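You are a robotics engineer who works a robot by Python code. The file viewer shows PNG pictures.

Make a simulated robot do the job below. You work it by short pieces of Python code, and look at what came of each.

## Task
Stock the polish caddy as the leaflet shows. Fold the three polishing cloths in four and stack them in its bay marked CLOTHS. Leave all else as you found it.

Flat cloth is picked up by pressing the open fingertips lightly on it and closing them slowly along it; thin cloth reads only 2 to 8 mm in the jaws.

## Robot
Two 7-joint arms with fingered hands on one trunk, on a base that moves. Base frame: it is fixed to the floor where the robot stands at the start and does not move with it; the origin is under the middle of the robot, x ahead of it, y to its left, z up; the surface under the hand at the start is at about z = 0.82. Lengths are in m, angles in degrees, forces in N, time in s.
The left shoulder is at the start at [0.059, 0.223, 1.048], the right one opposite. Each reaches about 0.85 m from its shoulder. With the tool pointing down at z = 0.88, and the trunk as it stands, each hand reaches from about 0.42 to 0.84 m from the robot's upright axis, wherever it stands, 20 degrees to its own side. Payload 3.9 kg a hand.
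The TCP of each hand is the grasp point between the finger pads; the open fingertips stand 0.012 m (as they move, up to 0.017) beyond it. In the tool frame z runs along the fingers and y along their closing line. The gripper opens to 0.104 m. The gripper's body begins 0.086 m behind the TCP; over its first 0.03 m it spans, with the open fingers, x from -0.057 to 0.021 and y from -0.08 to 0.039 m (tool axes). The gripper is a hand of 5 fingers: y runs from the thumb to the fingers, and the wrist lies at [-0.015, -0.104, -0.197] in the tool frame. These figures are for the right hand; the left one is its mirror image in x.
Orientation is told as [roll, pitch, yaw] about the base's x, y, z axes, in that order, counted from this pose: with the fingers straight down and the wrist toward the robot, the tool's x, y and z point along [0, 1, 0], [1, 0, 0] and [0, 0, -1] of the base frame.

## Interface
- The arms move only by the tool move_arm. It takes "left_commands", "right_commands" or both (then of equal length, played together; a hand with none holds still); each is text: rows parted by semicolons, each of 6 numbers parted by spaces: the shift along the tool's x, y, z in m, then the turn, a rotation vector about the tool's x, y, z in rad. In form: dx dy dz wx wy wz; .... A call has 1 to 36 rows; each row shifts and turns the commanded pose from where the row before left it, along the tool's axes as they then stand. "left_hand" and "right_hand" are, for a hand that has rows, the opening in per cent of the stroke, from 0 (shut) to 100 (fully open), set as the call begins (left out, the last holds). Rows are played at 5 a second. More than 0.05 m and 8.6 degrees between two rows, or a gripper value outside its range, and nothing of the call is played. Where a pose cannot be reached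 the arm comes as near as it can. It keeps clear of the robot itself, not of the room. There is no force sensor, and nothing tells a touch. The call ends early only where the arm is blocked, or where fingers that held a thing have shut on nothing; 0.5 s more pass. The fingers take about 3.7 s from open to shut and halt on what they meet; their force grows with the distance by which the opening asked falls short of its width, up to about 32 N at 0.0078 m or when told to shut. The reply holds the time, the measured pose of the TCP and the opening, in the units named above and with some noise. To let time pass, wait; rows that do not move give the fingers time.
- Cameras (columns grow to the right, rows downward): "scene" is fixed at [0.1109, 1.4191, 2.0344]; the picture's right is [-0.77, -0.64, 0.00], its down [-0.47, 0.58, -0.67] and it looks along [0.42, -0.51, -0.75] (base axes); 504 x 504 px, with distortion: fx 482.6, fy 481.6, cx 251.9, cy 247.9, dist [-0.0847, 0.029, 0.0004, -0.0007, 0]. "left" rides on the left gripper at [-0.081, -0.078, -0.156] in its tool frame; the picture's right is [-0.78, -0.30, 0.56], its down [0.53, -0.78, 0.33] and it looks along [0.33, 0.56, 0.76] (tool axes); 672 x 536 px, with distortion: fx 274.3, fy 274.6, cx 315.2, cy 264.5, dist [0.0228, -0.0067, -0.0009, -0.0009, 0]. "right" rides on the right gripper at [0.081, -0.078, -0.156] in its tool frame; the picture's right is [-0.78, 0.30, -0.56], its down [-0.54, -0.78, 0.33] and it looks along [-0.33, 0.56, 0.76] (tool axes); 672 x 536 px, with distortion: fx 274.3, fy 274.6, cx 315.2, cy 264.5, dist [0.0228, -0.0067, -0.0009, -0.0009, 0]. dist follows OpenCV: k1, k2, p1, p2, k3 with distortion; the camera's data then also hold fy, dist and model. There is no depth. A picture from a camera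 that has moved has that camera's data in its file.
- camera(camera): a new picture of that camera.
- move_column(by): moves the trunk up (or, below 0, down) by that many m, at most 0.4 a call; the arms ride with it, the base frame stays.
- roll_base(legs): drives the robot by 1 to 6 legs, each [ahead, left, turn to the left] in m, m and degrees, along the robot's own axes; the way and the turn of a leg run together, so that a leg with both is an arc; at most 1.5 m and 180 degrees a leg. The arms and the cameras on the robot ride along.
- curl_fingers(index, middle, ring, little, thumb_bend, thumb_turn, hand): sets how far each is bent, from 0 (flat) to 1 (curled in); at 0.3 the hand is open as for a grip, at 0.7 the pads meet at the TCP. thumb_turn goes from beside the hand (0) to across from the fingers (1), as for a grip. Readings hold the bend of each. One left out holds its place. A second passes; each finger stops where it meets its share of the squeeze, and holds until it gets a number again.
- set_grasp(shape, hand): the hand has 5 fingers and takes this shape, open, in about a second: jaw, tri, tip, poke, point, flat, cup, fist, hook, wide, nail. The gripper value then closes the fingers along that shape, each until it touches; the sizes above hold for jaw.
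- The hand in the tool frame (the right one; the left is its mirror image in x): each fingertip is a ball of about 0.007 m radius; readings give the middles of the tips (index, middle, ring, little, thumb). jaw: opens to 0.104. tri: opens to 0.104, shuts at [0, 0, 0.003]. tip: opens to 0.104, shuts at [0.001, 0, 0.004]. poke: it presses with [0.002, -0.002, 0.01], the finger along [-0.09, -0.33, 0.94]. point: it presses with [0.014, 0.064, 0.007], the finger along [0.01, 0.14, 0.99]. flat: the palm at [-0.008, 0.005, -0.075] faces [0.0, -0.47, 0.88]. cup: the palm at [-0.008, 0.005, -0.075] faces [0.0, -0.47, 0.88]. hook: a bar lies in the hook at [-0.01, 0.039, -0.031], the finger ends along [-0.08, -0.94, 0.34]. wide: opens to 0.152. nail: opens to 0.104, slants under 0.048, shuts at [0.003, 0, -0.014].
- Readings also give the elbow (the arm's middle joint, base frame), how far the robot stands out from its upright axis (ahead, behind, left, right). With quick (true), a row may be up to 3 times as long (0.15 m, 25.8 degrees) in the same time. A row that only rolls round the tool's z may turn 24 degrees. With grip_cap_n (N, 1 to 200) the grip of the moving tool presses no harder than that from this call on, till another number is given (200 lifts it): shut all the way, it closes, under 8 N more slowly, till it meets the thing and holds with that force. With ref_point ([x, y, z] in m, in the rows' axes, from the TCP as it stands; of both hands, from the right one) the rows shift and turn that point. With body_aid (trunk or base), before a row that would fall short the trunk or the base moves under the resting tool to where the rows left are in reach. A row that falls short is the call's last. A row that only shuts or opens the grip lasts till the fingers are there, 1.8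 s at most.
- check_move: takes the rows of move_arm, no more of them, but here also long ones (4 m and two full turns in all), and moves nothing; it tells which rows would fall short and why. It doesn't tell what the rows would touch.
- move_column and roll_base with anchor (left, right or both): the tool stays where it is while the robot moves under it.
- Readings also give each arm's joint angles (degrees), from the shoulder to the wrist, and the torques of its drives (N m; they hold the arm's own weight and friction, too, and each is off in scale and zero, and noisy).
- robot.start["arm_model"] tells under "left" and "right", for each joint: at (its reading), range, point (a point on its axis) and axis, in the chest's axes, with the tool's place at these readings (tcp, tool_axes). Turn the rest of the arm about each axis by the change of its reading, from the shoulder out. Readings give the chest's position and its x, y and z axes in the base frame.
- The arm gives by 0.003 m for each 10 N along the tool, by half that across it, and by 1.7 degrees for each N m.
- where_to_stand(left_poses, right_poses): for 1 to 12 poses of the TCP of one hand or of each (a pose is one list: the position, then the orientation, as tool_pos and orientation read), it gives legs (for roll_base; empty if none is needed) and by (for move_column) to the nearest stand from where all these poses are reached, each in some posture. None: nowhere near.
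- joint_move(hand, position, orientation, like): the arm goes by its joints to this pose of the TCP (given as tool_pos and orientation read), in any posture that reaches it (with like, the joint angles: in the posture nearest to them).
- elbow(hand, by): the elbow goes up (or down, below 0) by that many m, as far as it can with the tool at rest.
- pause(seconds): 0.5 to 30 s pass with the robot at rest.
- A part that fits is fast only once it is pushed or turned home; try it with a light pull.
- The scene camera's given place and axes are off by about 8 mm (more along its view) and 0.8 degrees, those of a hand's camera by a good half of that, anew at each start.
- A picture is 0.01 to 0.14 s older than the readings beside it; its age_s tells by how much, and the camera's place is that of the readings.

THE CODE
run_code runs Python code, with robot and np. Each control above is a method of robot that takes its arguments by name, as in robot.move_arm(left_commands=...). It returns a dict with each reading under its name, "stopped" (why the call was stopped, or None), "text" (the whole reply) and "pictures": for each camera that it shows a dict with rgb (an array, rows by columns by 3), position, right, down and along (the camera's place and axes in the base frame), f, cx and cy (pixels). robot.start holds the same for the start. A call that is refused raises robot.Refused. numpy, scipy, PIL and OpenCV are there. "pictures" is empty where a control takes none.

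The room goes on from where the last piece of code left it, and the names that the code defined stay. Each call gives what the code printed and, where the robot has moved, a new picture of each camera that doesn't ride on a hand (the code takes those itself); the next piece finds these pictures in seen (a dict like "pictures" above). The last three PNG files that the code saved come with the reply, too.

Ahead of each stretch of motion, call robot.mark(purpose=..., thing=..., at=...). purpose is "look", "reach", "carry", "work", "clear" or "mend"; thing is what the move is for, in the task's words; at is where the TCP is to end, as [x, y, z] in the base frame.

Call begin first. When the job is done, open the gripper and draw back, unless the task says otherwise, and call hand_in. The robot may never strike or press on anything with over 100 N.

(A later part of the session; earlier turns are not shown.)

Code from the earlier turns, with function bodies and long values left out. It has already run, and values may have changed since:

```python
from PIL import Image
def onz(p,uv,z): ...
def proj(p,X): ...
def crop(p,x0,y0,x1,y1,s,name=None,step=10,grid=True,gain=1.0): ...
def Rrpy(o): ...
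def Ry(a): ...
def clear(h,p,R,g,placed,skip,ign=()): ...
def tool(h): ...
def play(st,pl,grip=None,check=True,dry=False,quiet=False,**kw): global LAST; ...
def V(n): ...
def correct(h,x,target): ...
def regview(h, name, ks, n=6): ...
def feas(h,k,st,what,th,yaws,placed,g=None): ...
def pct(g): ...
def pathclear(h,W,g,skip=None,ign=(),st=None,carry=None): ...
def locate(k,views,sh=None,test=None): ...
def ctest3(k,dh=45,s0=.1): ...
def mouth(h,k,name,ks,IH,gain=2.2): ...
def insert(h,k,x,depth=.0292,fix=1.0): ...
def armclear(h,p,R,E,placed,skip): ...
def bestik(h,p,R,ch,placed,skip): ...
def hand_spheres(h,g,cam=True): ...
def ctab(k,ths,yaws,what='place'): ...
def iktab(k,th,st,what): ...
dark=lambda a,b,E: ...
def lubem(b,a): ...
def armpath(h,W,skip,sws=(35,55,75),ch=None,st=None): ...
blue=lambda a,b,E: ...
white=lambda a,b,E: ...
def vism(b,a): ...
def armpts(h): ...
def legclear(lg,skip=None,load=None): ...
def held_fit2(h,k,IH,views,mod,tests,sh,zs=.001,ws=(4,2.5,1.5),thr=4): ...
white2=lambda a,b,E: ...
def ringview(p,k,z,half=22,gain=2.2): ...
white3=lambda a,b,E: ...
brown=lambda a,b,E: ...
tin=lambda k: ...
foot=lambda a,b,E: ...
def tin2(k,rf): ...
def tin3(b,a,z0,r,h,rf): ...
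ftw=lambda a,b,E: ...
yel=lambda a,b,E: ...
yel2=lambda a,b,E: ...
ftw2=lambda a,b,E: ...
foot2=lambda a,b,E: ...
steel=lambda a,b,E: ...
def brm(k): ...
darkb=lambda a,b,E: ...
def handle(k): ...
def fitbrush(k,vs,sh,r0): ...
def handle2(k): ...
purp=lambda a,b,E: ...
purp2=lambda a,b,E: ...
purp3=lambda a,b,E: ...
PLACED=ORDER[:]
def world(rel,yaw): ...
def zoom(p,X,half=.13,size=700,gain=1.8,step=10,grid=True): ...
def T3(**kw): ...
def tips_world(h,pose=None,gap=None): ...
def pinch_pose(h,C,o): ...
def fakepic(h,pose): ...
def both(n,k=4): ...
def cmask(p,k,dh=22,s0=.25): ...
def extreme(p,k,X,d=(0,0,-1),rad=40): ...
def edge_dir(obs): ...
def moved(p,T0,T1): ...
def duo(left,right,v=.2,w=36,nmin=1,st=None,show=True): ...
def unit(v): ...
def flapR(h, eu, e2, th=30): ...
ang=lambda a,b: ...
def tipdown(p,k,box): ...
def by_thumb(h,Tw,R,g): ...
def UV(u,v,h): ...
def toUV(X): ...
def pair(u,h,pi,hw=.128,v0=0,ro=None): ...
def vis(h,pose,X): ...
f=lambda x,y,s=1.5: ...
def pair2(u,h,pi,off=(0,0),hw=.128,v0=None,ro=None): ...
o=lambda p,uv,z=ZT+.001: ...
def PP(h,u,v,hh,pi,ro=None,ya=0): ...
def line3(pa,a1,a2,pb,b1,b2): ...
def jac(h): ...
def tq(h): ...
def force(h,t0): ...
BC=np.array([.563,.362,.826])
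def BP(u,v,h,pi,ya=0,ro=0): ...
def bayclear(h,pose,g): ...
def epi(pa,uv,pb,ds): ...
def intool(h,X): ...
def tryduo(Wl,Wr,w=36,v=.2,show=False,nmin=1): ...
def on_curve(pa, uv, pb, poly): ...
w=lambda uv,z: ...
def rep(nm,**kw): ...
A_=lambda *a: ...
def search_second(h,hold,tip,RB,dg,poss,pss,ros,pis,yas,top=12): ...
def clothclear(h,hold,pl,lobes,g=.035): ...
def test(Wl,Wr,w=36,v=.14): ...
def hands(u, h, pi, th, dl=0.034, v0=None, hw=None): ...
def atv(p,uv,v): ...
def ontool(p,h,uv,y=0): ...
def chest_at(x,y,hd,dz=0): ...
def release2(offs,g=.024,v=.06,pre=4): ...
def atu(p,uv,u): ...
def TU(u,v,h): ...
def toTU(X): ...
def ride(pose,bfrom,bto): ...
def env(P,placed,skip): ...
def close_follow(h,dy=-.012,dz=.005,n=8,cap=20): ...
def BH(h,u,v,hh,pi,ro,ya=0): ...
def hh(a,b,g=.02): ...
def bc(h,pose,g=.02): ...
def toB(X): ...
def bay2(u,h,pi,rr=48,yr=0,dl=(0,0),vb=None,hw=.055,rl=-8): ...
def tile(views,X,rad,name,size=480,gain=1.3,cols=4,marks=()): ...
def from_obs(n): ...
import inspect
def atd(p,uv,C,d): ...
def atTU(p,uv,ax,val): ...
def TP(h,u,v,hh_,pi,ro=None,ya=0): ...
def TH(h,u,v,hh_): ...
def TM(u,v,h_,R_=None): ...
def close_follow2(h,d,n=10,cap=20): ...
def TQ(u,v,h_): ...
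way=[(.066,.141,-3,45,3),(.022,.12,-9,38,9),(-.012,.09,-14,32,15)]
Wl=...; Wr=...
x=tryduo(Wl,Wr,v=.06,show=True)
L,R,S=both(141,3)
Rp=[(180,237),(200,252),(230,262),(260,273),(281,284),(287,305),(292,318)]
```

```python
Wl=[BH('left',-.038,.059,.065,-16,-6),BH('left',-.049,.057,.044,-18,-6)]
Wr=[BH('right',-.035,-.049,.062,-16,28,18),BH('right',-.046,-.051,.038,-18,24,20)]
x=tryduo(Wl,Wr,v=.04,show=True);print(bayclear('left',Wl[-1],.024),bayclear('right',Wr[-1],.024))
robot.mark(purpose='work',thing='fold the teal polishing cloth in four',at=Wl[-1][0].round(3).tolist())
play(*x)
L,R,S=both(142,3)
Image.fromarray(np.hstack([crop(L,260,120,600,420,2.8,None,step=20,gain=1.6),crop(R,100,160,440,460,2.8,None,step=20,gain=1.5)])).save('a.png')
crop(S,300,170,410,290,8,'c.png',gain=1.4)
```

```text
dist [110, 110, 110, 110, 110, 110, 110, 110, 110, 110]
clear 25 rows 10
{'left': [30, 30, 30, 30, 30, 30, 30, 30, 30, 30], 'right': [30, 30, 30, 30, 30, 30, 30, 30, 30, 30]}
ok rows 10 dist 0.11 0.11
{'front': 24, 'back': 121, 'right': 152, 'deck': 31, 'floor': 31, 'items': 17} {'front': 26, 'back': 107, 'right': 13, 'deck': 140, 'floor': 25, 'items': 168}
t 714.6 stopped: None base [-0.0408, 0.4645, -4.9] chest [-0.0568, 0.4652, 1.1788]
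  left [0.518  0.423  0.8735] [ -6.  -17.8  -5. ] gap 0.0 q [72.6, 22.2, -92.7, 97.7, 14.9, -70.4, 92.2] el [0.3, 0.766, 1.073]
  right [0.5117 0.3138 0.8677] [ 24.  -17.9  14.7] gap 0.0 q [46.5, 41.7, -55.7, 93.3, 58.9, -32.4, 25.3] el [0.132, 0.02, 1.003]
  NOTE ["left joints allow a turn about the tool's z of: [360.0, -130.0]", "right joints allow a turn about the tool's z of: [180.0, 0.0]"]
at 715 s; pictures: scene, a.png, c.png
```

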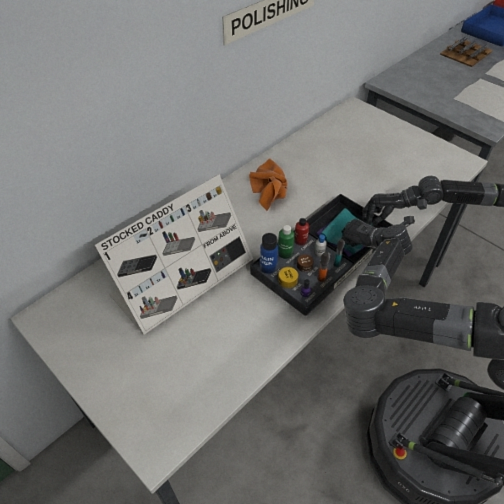

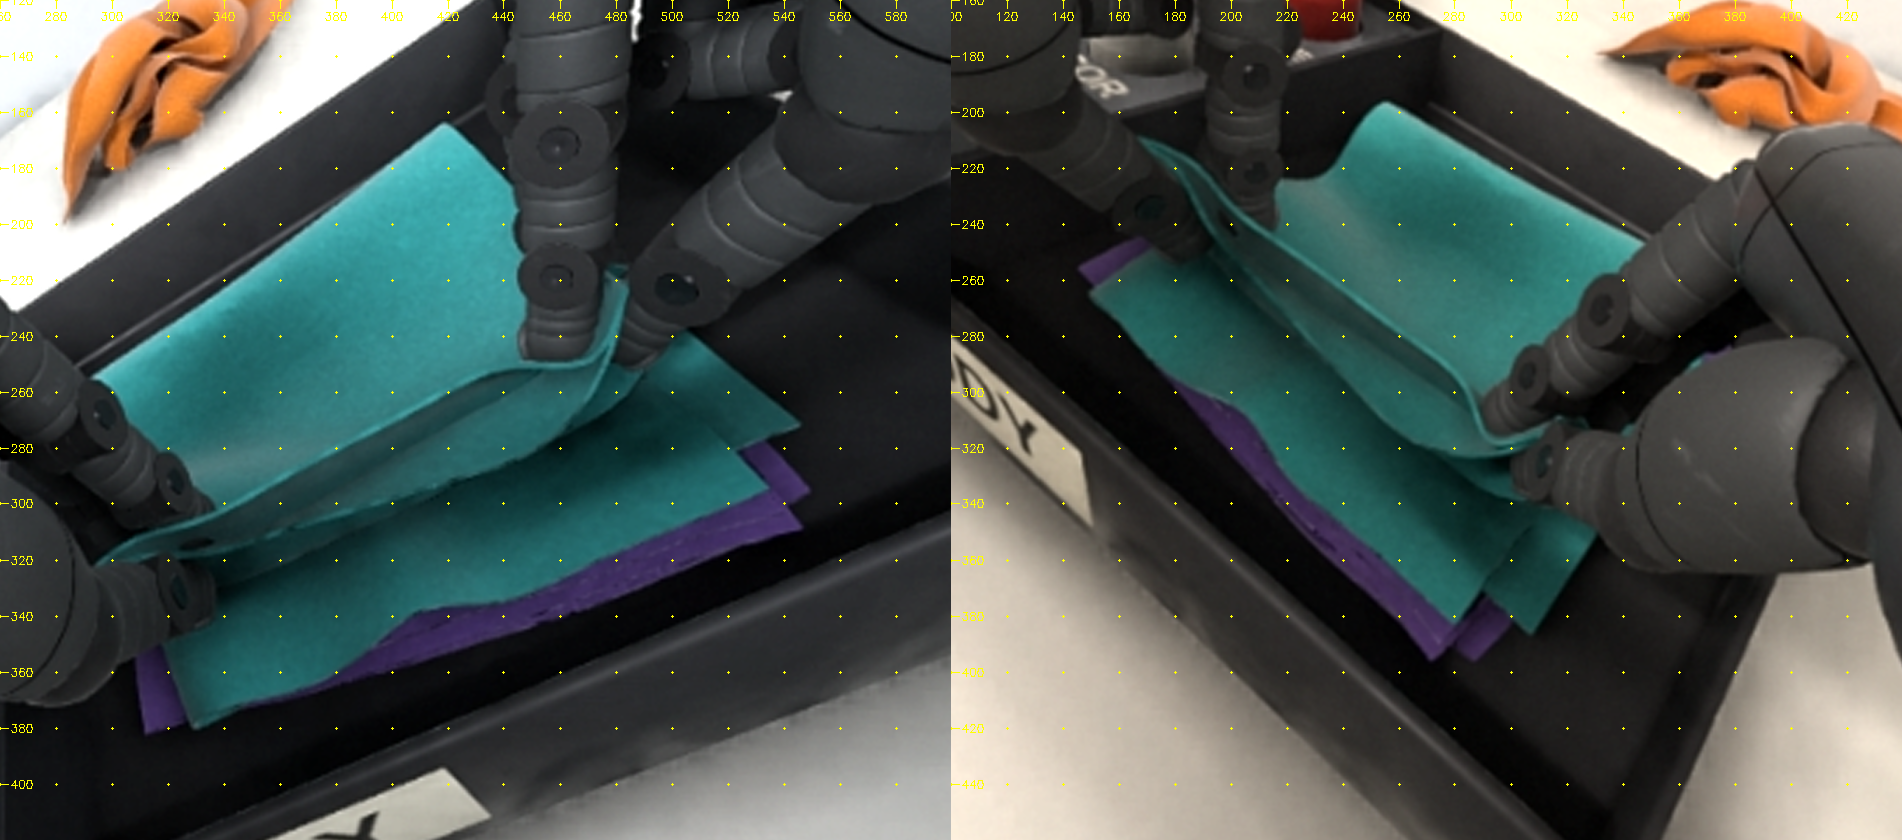

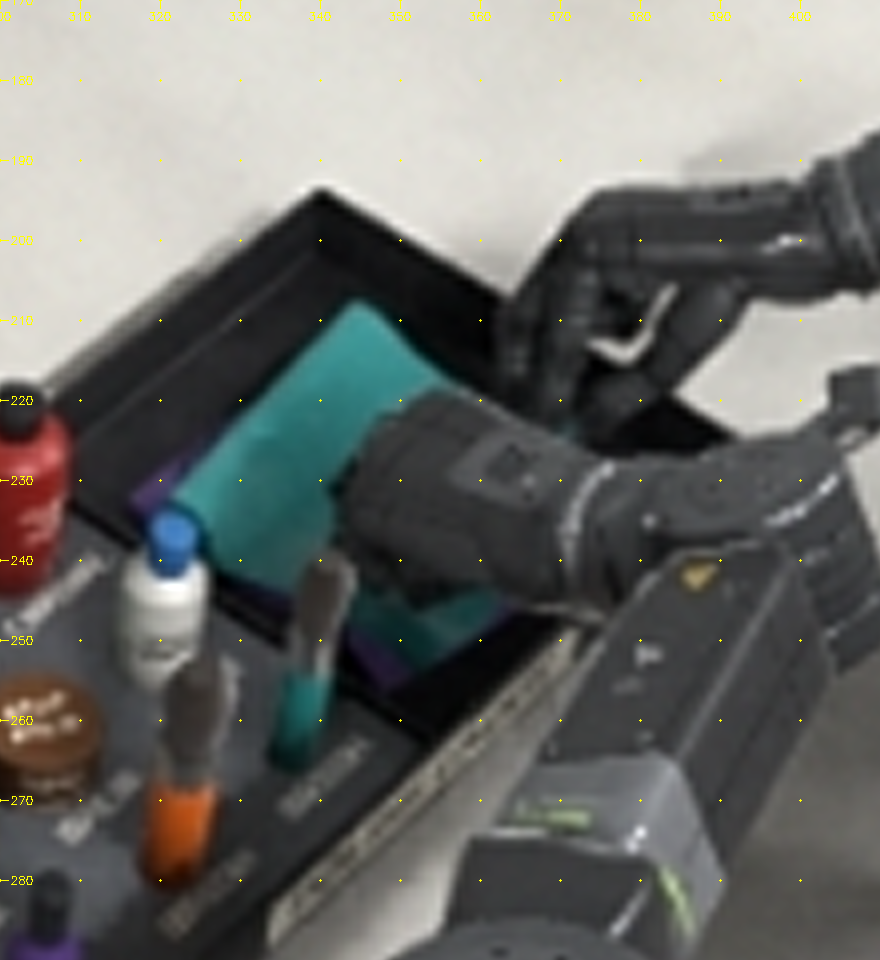

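```python
print('teal fold L',toB(T3(R142=(255,196),S142=(322.5,232))),'R',toB(T3(L142=(419,164),S142=(345,207.5))))
tile(['S108','S109','S142'],BC+[0,0,.02],.15,'a.png',size=620,cols=3,gain=1.5)
print(toB(T3(L142=(329,380),R142=(149.5,264))),toB(T3(L142=(535,295),R142=(280,383))))
```

```text
[0.6106 0.4372 0.8631] [[0.2, -0.1], [0.0, 0.1]]
[0.6146 0.2916 0.8628] [[0.2, -0.9], [-0.1, 0.2]]
teal fold L [0.0408 0.0791 0.0371] R [ 0.0575 -0.0657  0.0368]
[0.4895 0.4383 0.8433] [[-0.3, -0.5], [-0.4, 0.4]]
[0.477  0.309  0.8346] [[-0.1, -0.1], [-0.1, 0.1]]
[-0.0799  0.0696  0.0173] [-0.081  -0.0602  0.0086]
at 715 s; pictures: a.png
```

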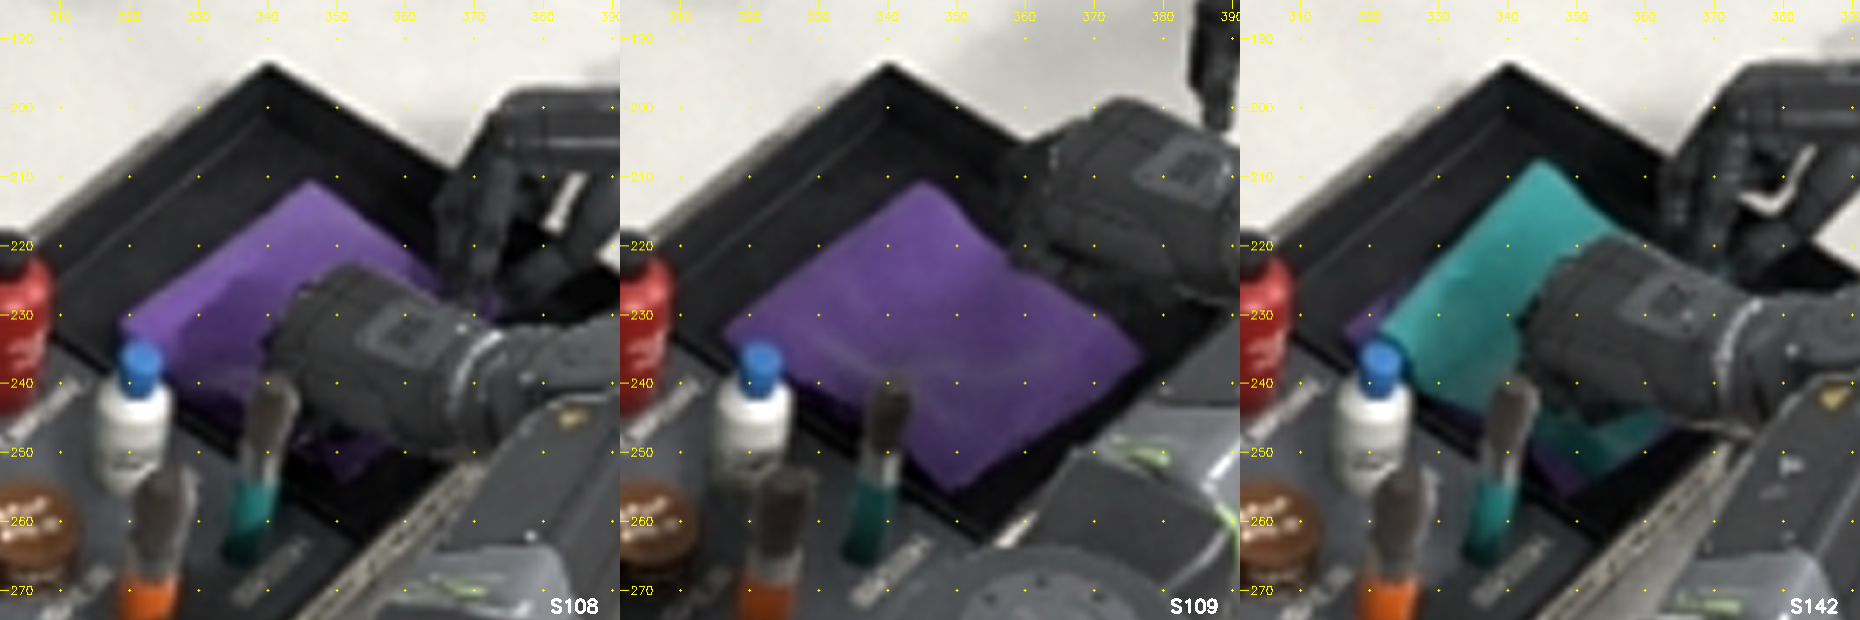

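```python
st,pl=release2({'left':[(.004,0,.002),(-.012,-.002,.014),(-.03,-.004,.04),(-.045,-.005,.12)],'right':[(.003,0,.002),(-.012,-.002,.014),(-.03,-.006,.04),(-.048,-.02,.12)]},v=.07)
print(min(bc('left',q,.024)[1] for q in pl['left']),min(bc('right',q,.024)[1] for q in pl['right']),min(hh(a,b,.024) for a,b in zip(pl['left'],pl['right'])))
robot.mark(purpose='clear',thing='teal polishing cloth, folded in four in the bay',at=pl['left'][-1][0].round(3).tolist())
play(st,pl,{'left':pct(.024),'right':pct(.024)})
L,R,S=both(143,3)
tile(['L143','R143','S143'],BC+[0,0,.02],.14,'a.png',size=640,cols=3,gain=1.5)
```

```text
17 14 23
t 718.2 stopped: None base [-0.0408, 0.4645, -4.9] chest [-0.057, 0.465, 1.178]
  left [0.472  0.4226 0.9933] [ -5.9 -17.8  -5. ] gap 0.0258 q [82.5, 23.9, -85.0, 113.0, 27.7, -86.2, 88.9] el [0.312, 0.774, 1.127]
  right [0.462  0.2975 0.9876] [ 23.8 -17.9  14.7] gap 0.0246 q [52.6, 52.4, -49.7, 112.3, 61.8, -46.0, 36.8] el [0.113, -0.023, 1.052]
  NOTE ["left joints allow a turn about the tool's z of: [70.0, -90.0]", "right joints allow a turn about the tool's z of: [140.0, -190.0]"]
at 718 s; pictures: scene, a.png
```

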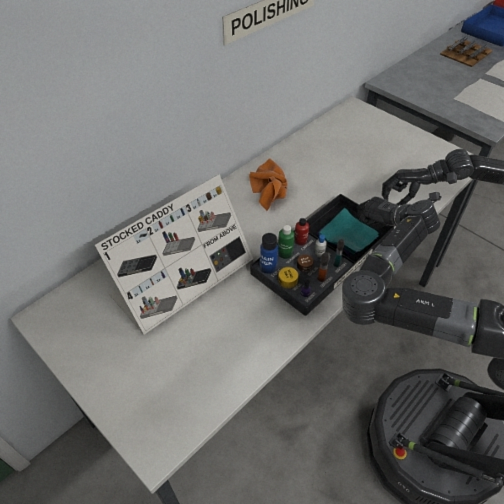

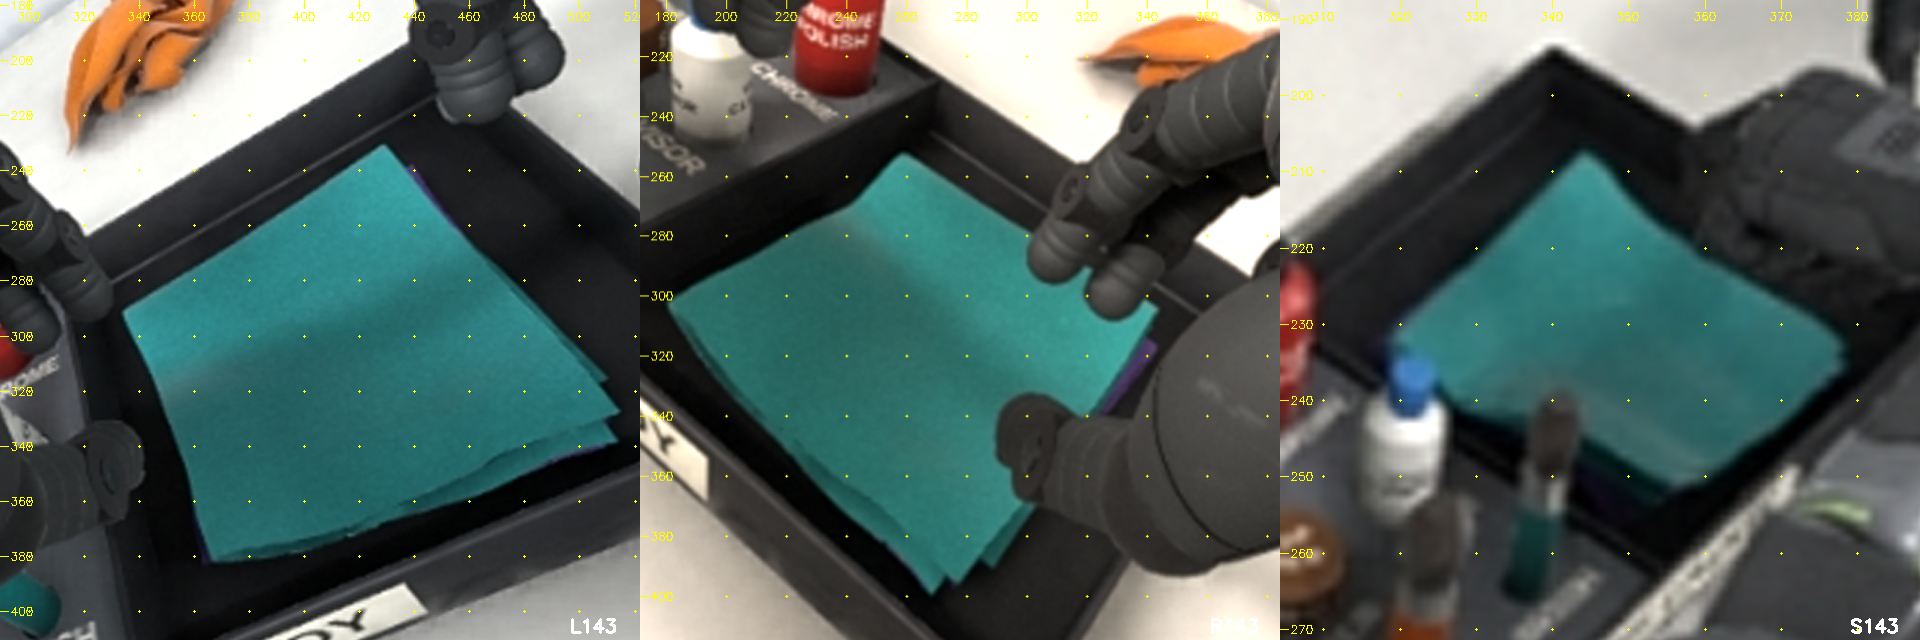

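```python
TEAL=[toB(T3(L143=a,R143=b)) for a,b in(((366,380),(181,302)),((334,292),(258,252)),((429,231),(344,304.5)),((514,327),(277,396)),((513.5,338),(268,399.5)),((510,316.5),(289,391)))];print(TEAL)
OC=np.array([.92,.33,.84])
tile(['L140','R140','L141','L139','R136','L136'],OC,.14,'a.png',size=620,cols=3,gain=1.3)
tile(['L105','L106','L107','R101','R102','R113'],OC,.14,'b.png',size=620,cols=3,gain=1.3)
```

```text
[0.4838 0.4422 0.8646] [[0.2, 0.3], [0.2, -0.2]]
[0.6191 0.4398 0.8603] [[-0.2, -0.2], [-0.1, 0.2]]
[0.621  0.2917 0.8575] [[-0.1, -0.2], [-0.1, 0.2]]
[0.4746 0.2997 0.8363] [[0.2, 0.3], [0.2, -0.3]]
[0.4687 0.3058 0.8311] [[0.2, 0.3], [0.2, -0.3]]
[0.4902 0.2927 0.8269] [[-0.3, -0.4], [-0.2, 0.4]]
[array([-0.0859,  0.073 ,  0.0386]), array([0.0491, 0.0824, 0.0343]), array([ 0.0639, -0.065 ,  0.0315]), array([-0.0826, -0.0697,  0.0103]), array([-0.0891, -0.0642,  0.0051]), array([-0.0665, -0.0754,  0.0009])]
at 718 s; pictures: a.png, b.png
```

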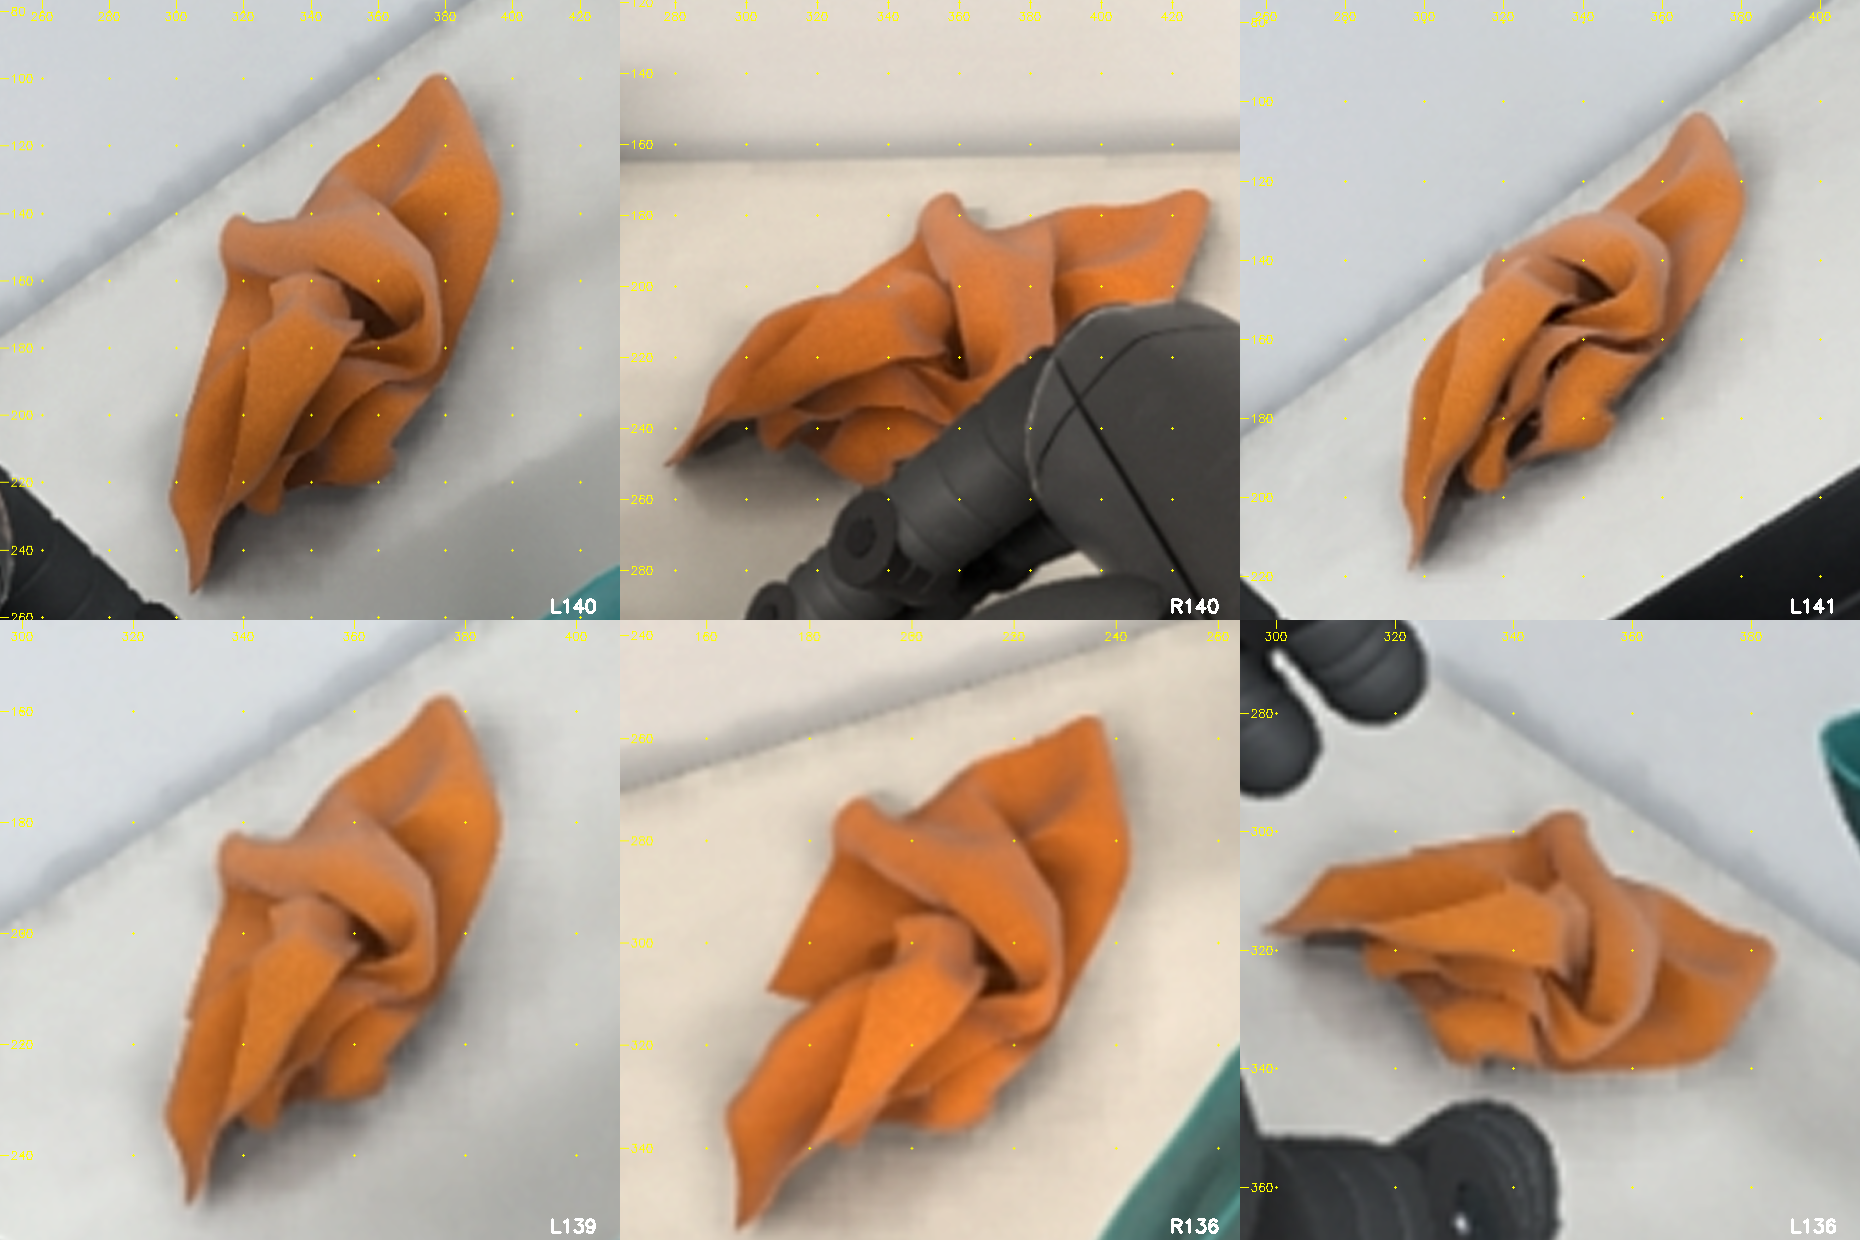

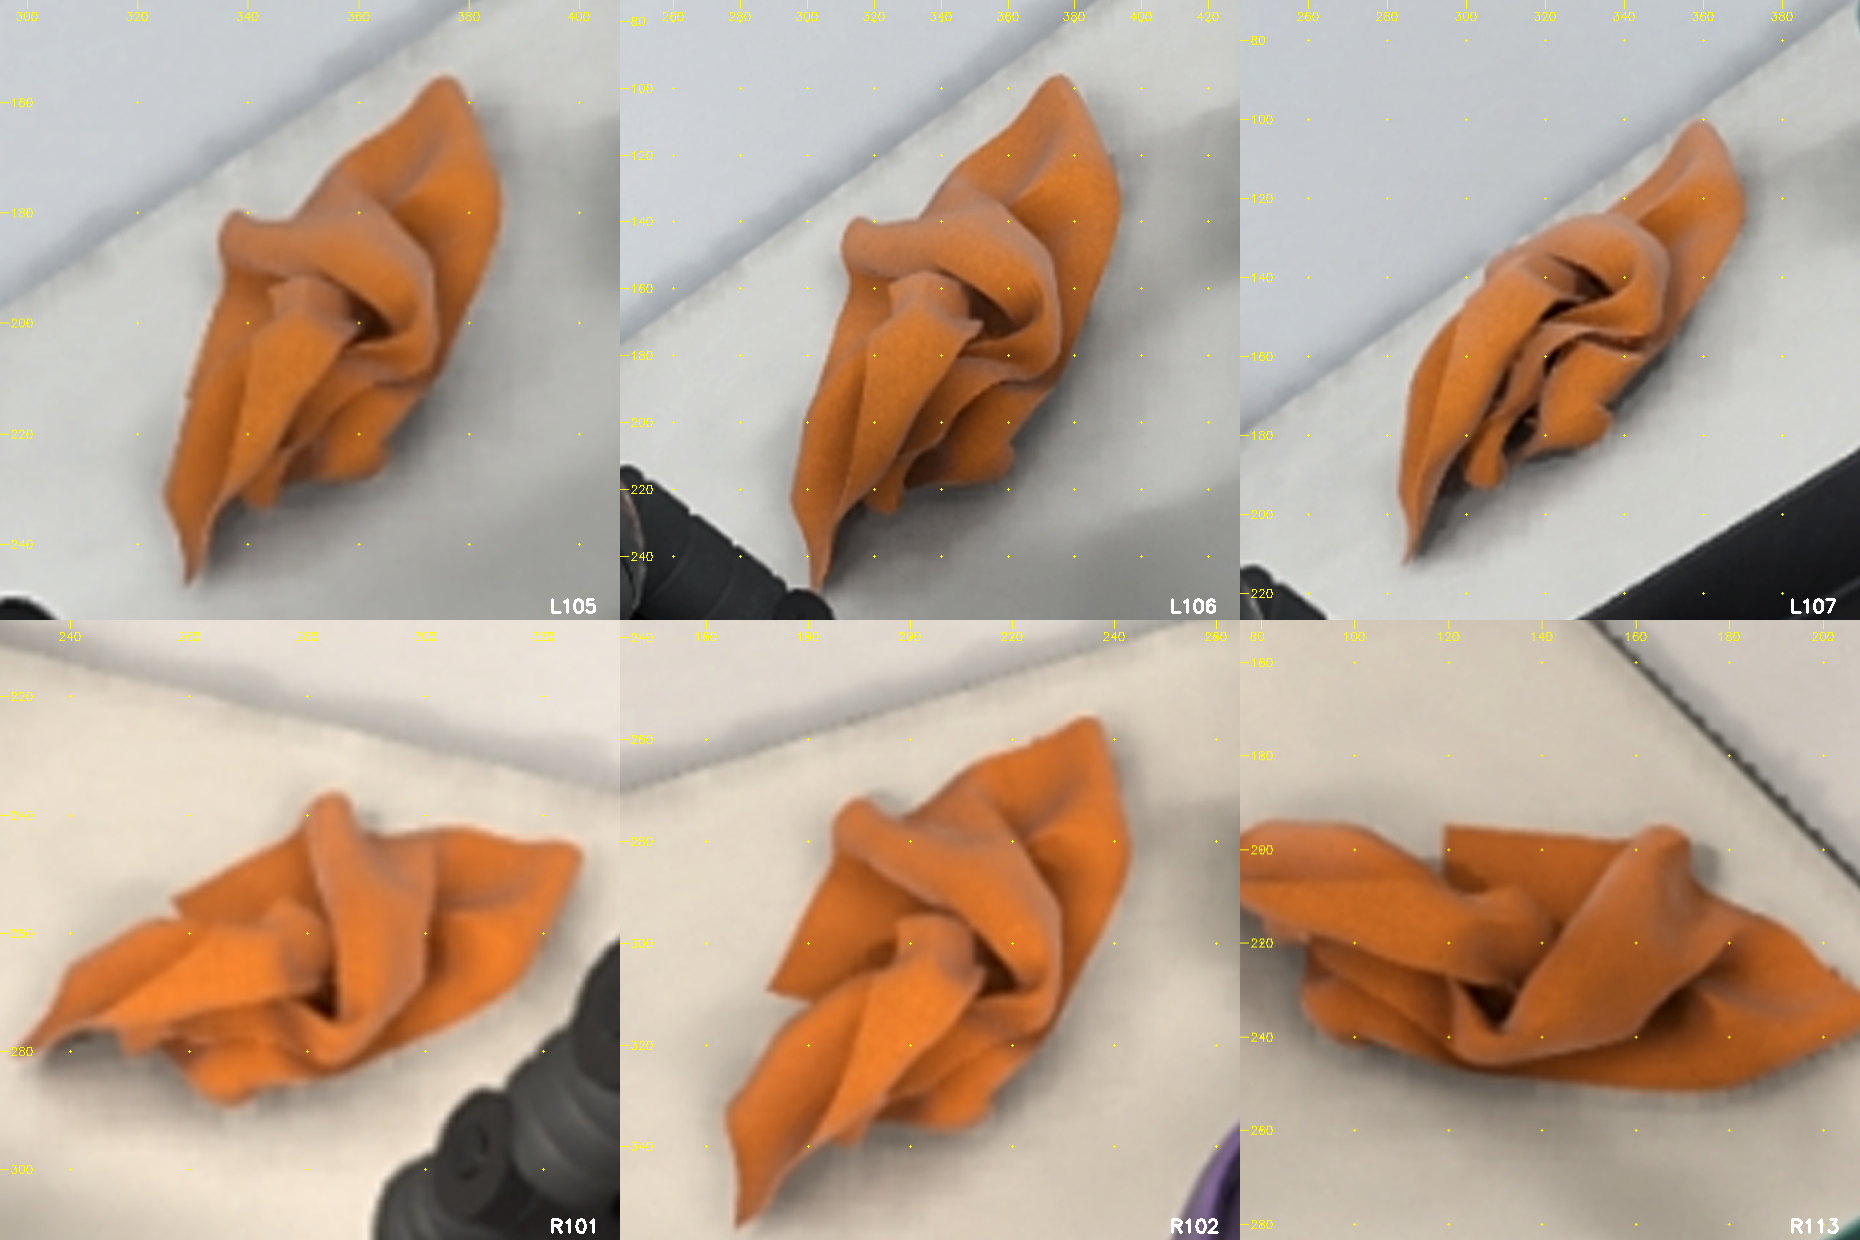

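```python
OA=T3(L140=(305.5,252.5),R140=(277.5,251),R136=(166,355.5),L136=(298,317),L141=(297,218.5),L139=(330.3,249))
OB=T3(R136=(172.2,309.3),R113=(119.3,194.7),R101=(257,274.5))
tile(['L140','R140','L141','R141','R136','L136'],OA+[.035,-.025,.015],.065,'a.png',size=620,cols=3,gain=1.4)
tile(['L142','R142','L143','R143','R113','S143'],OA+[.035,-.025,.015],.075,'b.png',size=620,cols=3,gain=1.4)
```

```text
[0.8407 0.441  0.8205] [[-0.5, 0.2], [0.2, -0.7], [0.2, -0.1], [-0.1, 0.7], [-0.2, -0.1], [-0.1, 0.1]]
[0.9391 0.4013 0.7866] [[2.8, 7.5], [-1.8, 8.1], [-0.2, -12.5]]
at 718 s; pictures: a.png, b.png
```

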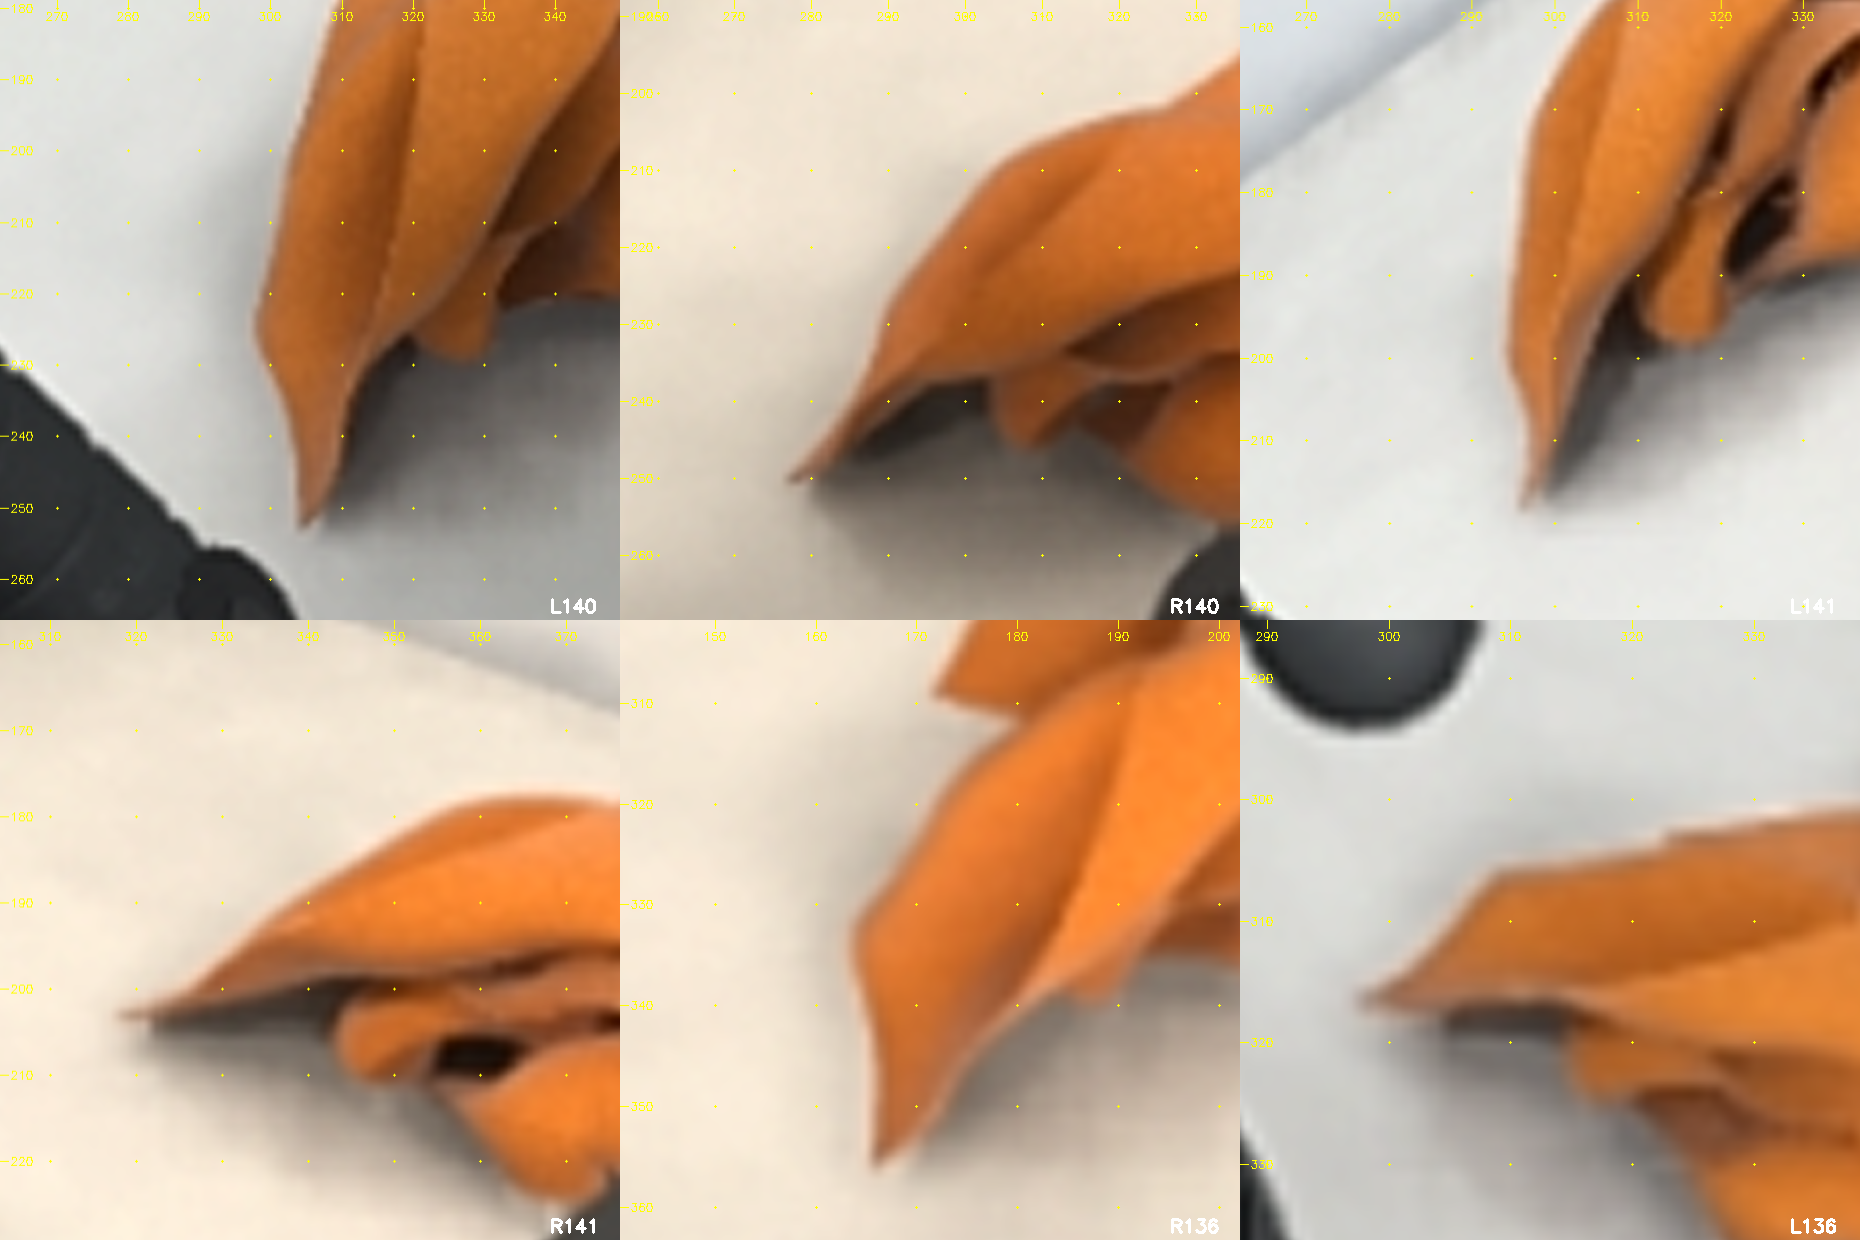

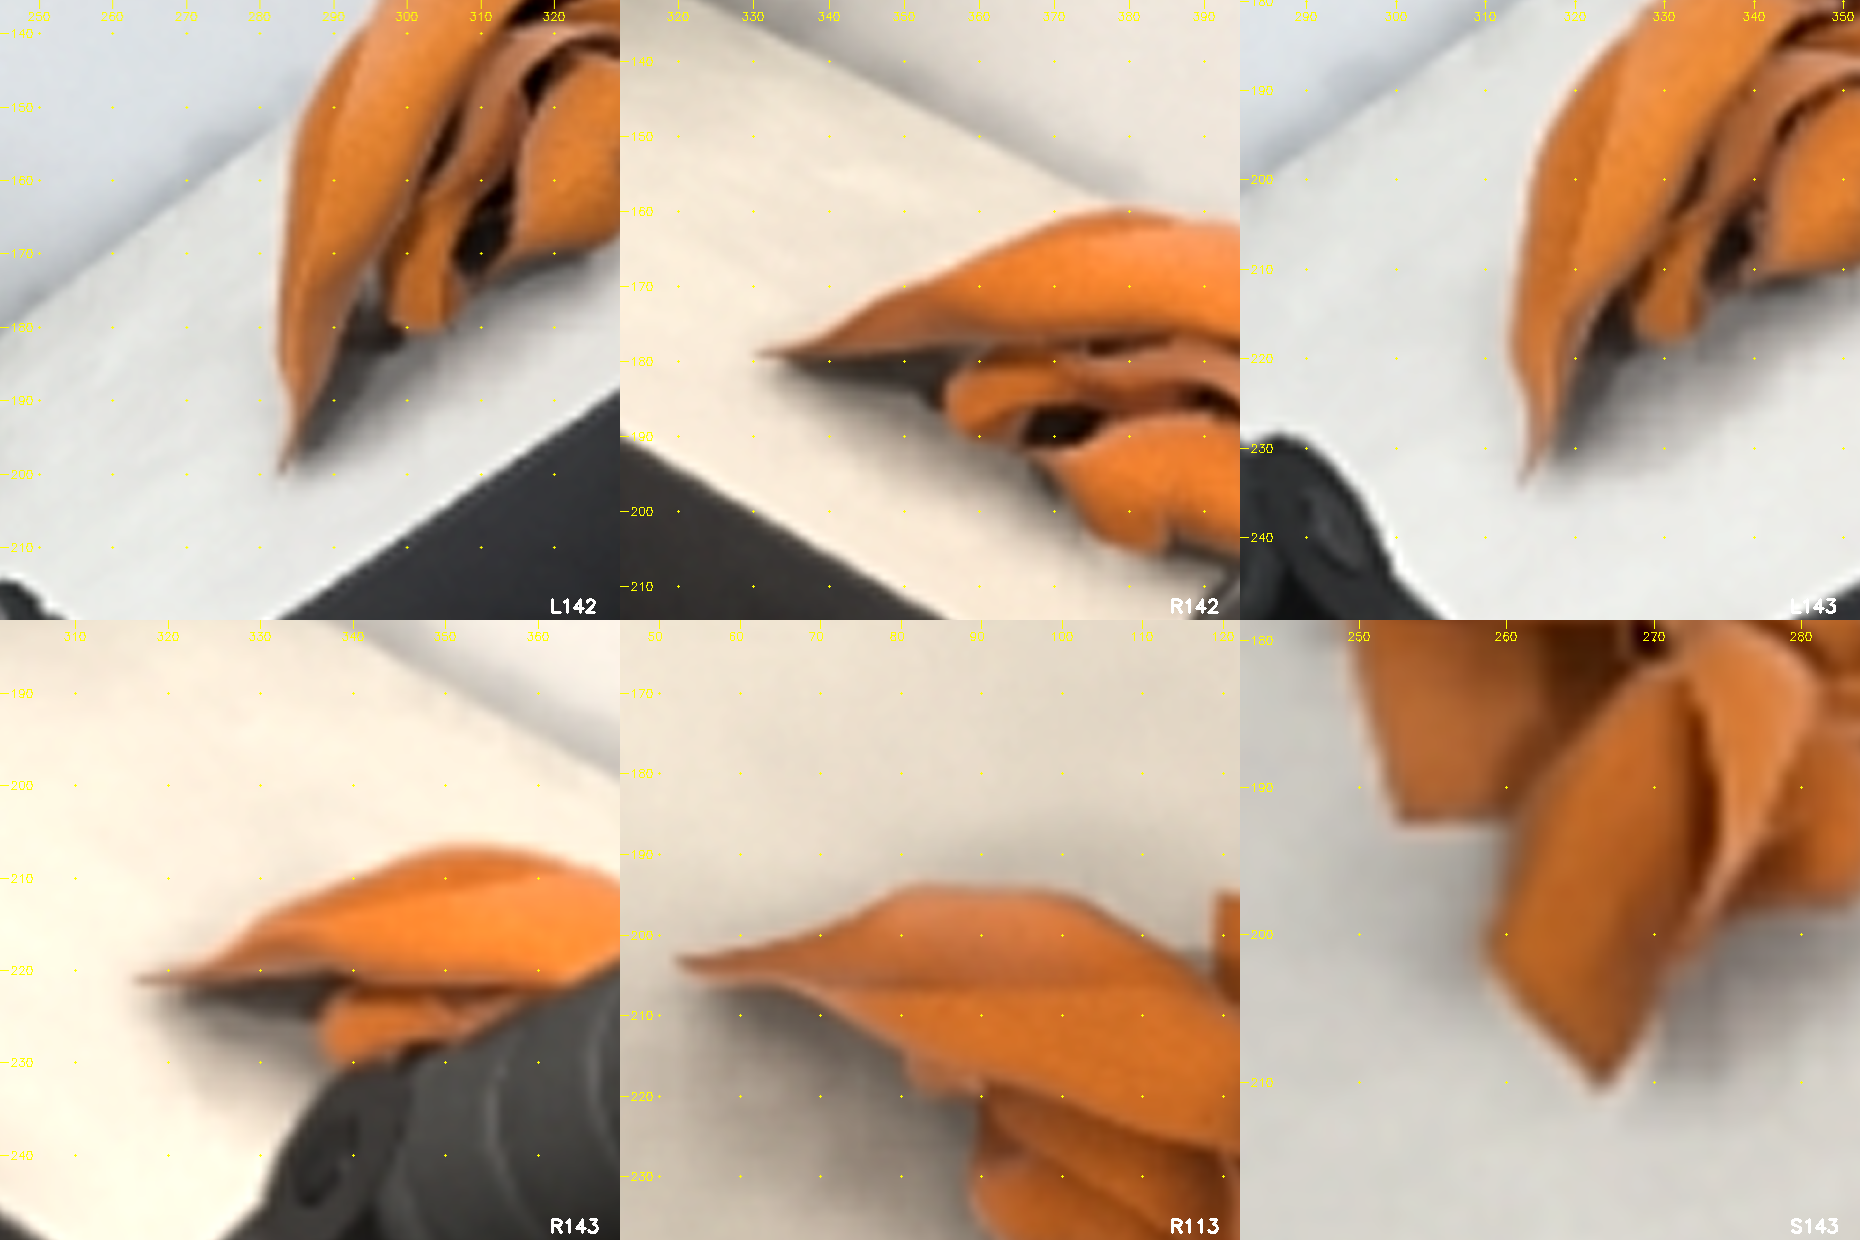

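```python
lp=OA.copy()
A_,B_=V('L140'),V('R140')
Rp=[(277.5,251),(284,245),(291,239.5),(296,237.5),(303,237),(312,234),(320,229),(335,223.5),(350,221)]
R36=[(166,355.5),(170,351),(174,345),(179,341),(184,338),(190,334),(197,326),(205,318)]
ER_=[]
for uv in[(308.5,246),(310,238),(314,229.5),(320,225),(326,218),(332,208),(340,195)]:
    X,e=on_curve(A_,uv,B_,Rp);Y,e2_=on_curve(A_,uv,V('R136'),R36);ER_.append(X);print('right edge',uv,(X-OA).round(3),round(e,1),(Y-OA).round(3),round(e2_,1))
Sp=[(266.5,210.5),(262,206),(258.5,202),(259.5,196),(262,190),(269,182)]
EL_=[]
for uv in[(166,349),(165.7,342),(164,335),(168,328),(174,318),(181,312)]:
    X,e=on_curve(V('R136'),uv,V('S143'),Sp);EL_.append(X);print('left edge',uv,(X-OA).round(3),round(e,1),proj(A_,X).round(0),proj(V('L136'),X).round(0))
print('tip in S',proj(V('S143'),OA))
bend=rep('bend',R136=(164,334),L136=(308.5,306.5),L140=(298,225),S143=(258.5,202))
OB=rep('B',R136=(172.2,309.3),R113=(119.3,194.7),S143=(252.5,192.5))
knob=rep('knob',L140=(326,225),R140=(308,241),L141=(316,194),R141=(348,205.5),R142=(361,185))
print('fold top',rep('f',L140=(320.5,190),R140=(322,205.5),R136=(191,309)))
```

```text
right edge (308.5, 246) [-0.003 -0.012  0.011] 0.0 [ 0.004 -0.01   0.003] 0.0
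right edge (310, 238) [ 0.007 -0.019  0.012] 0.1 [ 0.004 -0.02   0.015] 0.0
right edge (314, 229.5) [ 0.013 -0.031  0.016] 0.0 [ 0.001 -0.033  0.03 ] 0.0
right edge (320, 225) [ 0.001 -0.043  0.03 ] 0.0 [ 0.003 -0.043  0.028] 0.0
right edge (326, 218) [ 0.008 -0.055  0.027] 0.0 [ 0.002 -0.055  0.033] 0.1
right edge (332, 208) [ 0.012 -0.069  0.032] 0.0 [ 0.008 -0.069  0.036] 0.1
right edge (340, 195) [ 0.017 -0.088  0.037] 0.0 [ 0.013 -0.088  0.042] 0.1
left edge (166, 349) [ 0.012 -0.004  0.002] 0.0 [303. 245.] [301. 315.]
left edge (165.7, 342) [ 0.027 -0.008  0.003] 0.0 [302. 236.] [305. 312.]
left edge (164, 335) [ 0.041 -0.01   0.008] 0.0 [299. 228.] [308. 308.]
left edge (168, 328) [ 0.051 -0.022  0.011] 0.0 [302. 218.] [313. 307.]
left edge (174, 318) [ 0.056 -0.041  0.03 ] 0.0 [305. 202.] [323. 306.]
left edge (181, 312) [ 0.053 -0.058  0.044] 0.0 [310. 190.] [331. 306.]
tip in S [266.2406 210.8069]
bend [0.8846 0.4302 0.8301] err 0.8 rel [ 0.044 -0.011  0.01 ] d 0.046
B [0.9379 0.3984 0.8219] err 0.1 rel [ 0.097 -0.043  0.001] d 0.106
knob [0.854  0.3912 0.8294] err 0.8 rel [ 0.013 -0.05   0.009] d 0.052
f [0.8878 0.3675 0.8653] err 4.7 rel [ 0.047 -0.074  0.045] d 0.098
fold top [0.8878 0.3675 0.8653]
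at 718 s; pictures: none, as the robot has not moved
```

```python
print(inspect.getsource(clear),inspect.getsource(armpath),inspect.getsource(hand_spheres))
Tt=OA+[.019,-.023,.0115];gO=.036
for h in('left','right'):
  for ro in(-15,0,15):
    for pi in(-30,-40,-50):
      row={}
      for ya in((-20,-10,0,10,20) if h=='left' else (-45,-30,-15,0)):
        R_=Rrpy([ro,pi,ya]);c=clear(h,by_thumb(h,Tt,R_,gO),R_,gO,PLACED,None,ign=('table',));row[ya]=(round(c[0]*1000),c[1])
      print(h,ro,pi,row)
```

```text
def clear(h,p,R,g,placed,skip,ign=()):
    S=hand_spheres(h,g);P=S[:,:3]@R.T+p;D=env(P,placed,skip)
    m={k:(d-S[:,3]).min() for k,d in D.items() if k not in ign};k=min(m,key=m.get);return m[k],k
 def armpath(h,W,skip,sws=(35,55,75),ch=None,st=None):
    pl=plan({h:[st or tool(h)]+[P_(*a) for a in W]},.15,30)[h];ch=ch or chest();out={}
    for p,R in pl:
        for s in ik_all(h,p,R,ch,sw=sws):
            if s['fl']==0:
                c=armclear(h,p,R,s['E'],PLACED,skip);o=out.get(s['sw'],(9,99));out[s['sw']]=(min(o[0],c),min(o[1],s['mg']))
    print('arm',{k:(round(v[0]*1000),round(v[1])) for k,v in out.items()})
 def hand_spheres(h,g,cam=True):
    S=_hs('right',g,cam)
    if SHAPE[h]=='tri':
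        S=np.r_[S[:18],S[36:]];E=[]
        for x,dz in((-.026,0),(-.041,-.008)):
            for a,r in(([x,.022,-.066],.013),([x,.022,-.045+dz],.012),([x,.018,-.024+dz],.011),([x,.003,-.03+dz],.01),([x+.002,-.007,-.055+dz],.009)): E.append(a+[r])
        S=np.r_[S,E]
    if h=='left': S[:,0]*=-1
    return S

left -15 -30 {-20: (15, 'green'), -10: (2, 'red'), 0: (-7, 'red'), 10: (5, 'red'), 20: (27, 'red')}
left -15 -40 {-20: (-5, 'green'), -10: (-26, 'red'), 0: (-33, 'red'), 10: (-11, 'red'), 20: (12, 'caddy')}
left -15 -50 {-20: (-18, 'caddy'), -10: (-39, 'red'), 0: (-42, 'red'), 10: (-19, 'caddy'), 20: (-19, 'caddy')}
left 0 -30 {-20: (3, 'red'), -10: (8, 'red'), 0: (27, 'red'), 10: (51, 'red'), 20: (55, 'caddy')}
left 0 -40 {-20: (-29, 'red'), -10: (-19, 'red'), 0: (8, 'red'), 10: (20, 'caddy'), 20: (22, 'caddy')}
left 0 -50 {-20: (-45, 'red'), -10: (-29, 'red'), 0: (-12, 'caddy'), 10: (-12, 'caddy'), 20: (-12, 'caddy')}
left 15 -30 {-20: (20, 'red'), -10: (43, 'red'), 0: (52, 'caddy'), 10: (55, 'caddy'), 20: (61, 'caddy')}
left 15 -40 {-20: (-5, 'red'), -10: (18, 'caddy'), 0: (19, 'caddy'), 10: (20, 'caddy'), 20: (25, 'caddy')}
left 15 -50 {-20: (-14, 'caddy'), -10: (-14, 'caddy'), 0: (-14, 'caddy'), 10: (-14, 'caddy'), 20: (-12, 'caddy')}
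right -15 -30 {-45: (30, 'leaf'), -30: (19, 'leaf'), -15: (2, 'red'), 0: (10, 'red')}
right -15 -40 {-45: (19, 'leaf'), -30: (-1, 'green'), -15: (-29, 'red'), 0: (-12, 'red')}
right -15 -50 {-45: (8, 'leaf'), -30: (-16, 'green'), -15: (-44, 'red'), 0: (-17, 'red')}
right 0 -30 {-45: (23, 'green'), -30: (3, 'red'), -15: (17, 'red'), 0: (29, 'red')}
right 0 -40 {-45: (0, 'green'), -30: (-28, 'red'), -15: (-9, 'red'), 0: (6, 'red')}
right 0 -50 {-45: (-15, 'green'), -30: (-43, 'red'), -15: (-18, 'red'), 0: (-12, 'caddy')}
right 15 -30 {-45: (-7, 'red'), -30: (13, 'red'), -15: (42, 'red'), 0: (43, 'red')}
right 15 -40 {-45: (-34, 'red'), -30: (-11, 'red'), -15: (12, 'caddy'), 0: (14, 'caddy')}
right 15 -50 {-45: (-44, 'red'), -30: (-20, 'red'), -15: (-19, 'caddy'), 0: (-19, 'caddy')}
at 718 s; pictures: none, as the robot has not moved
```

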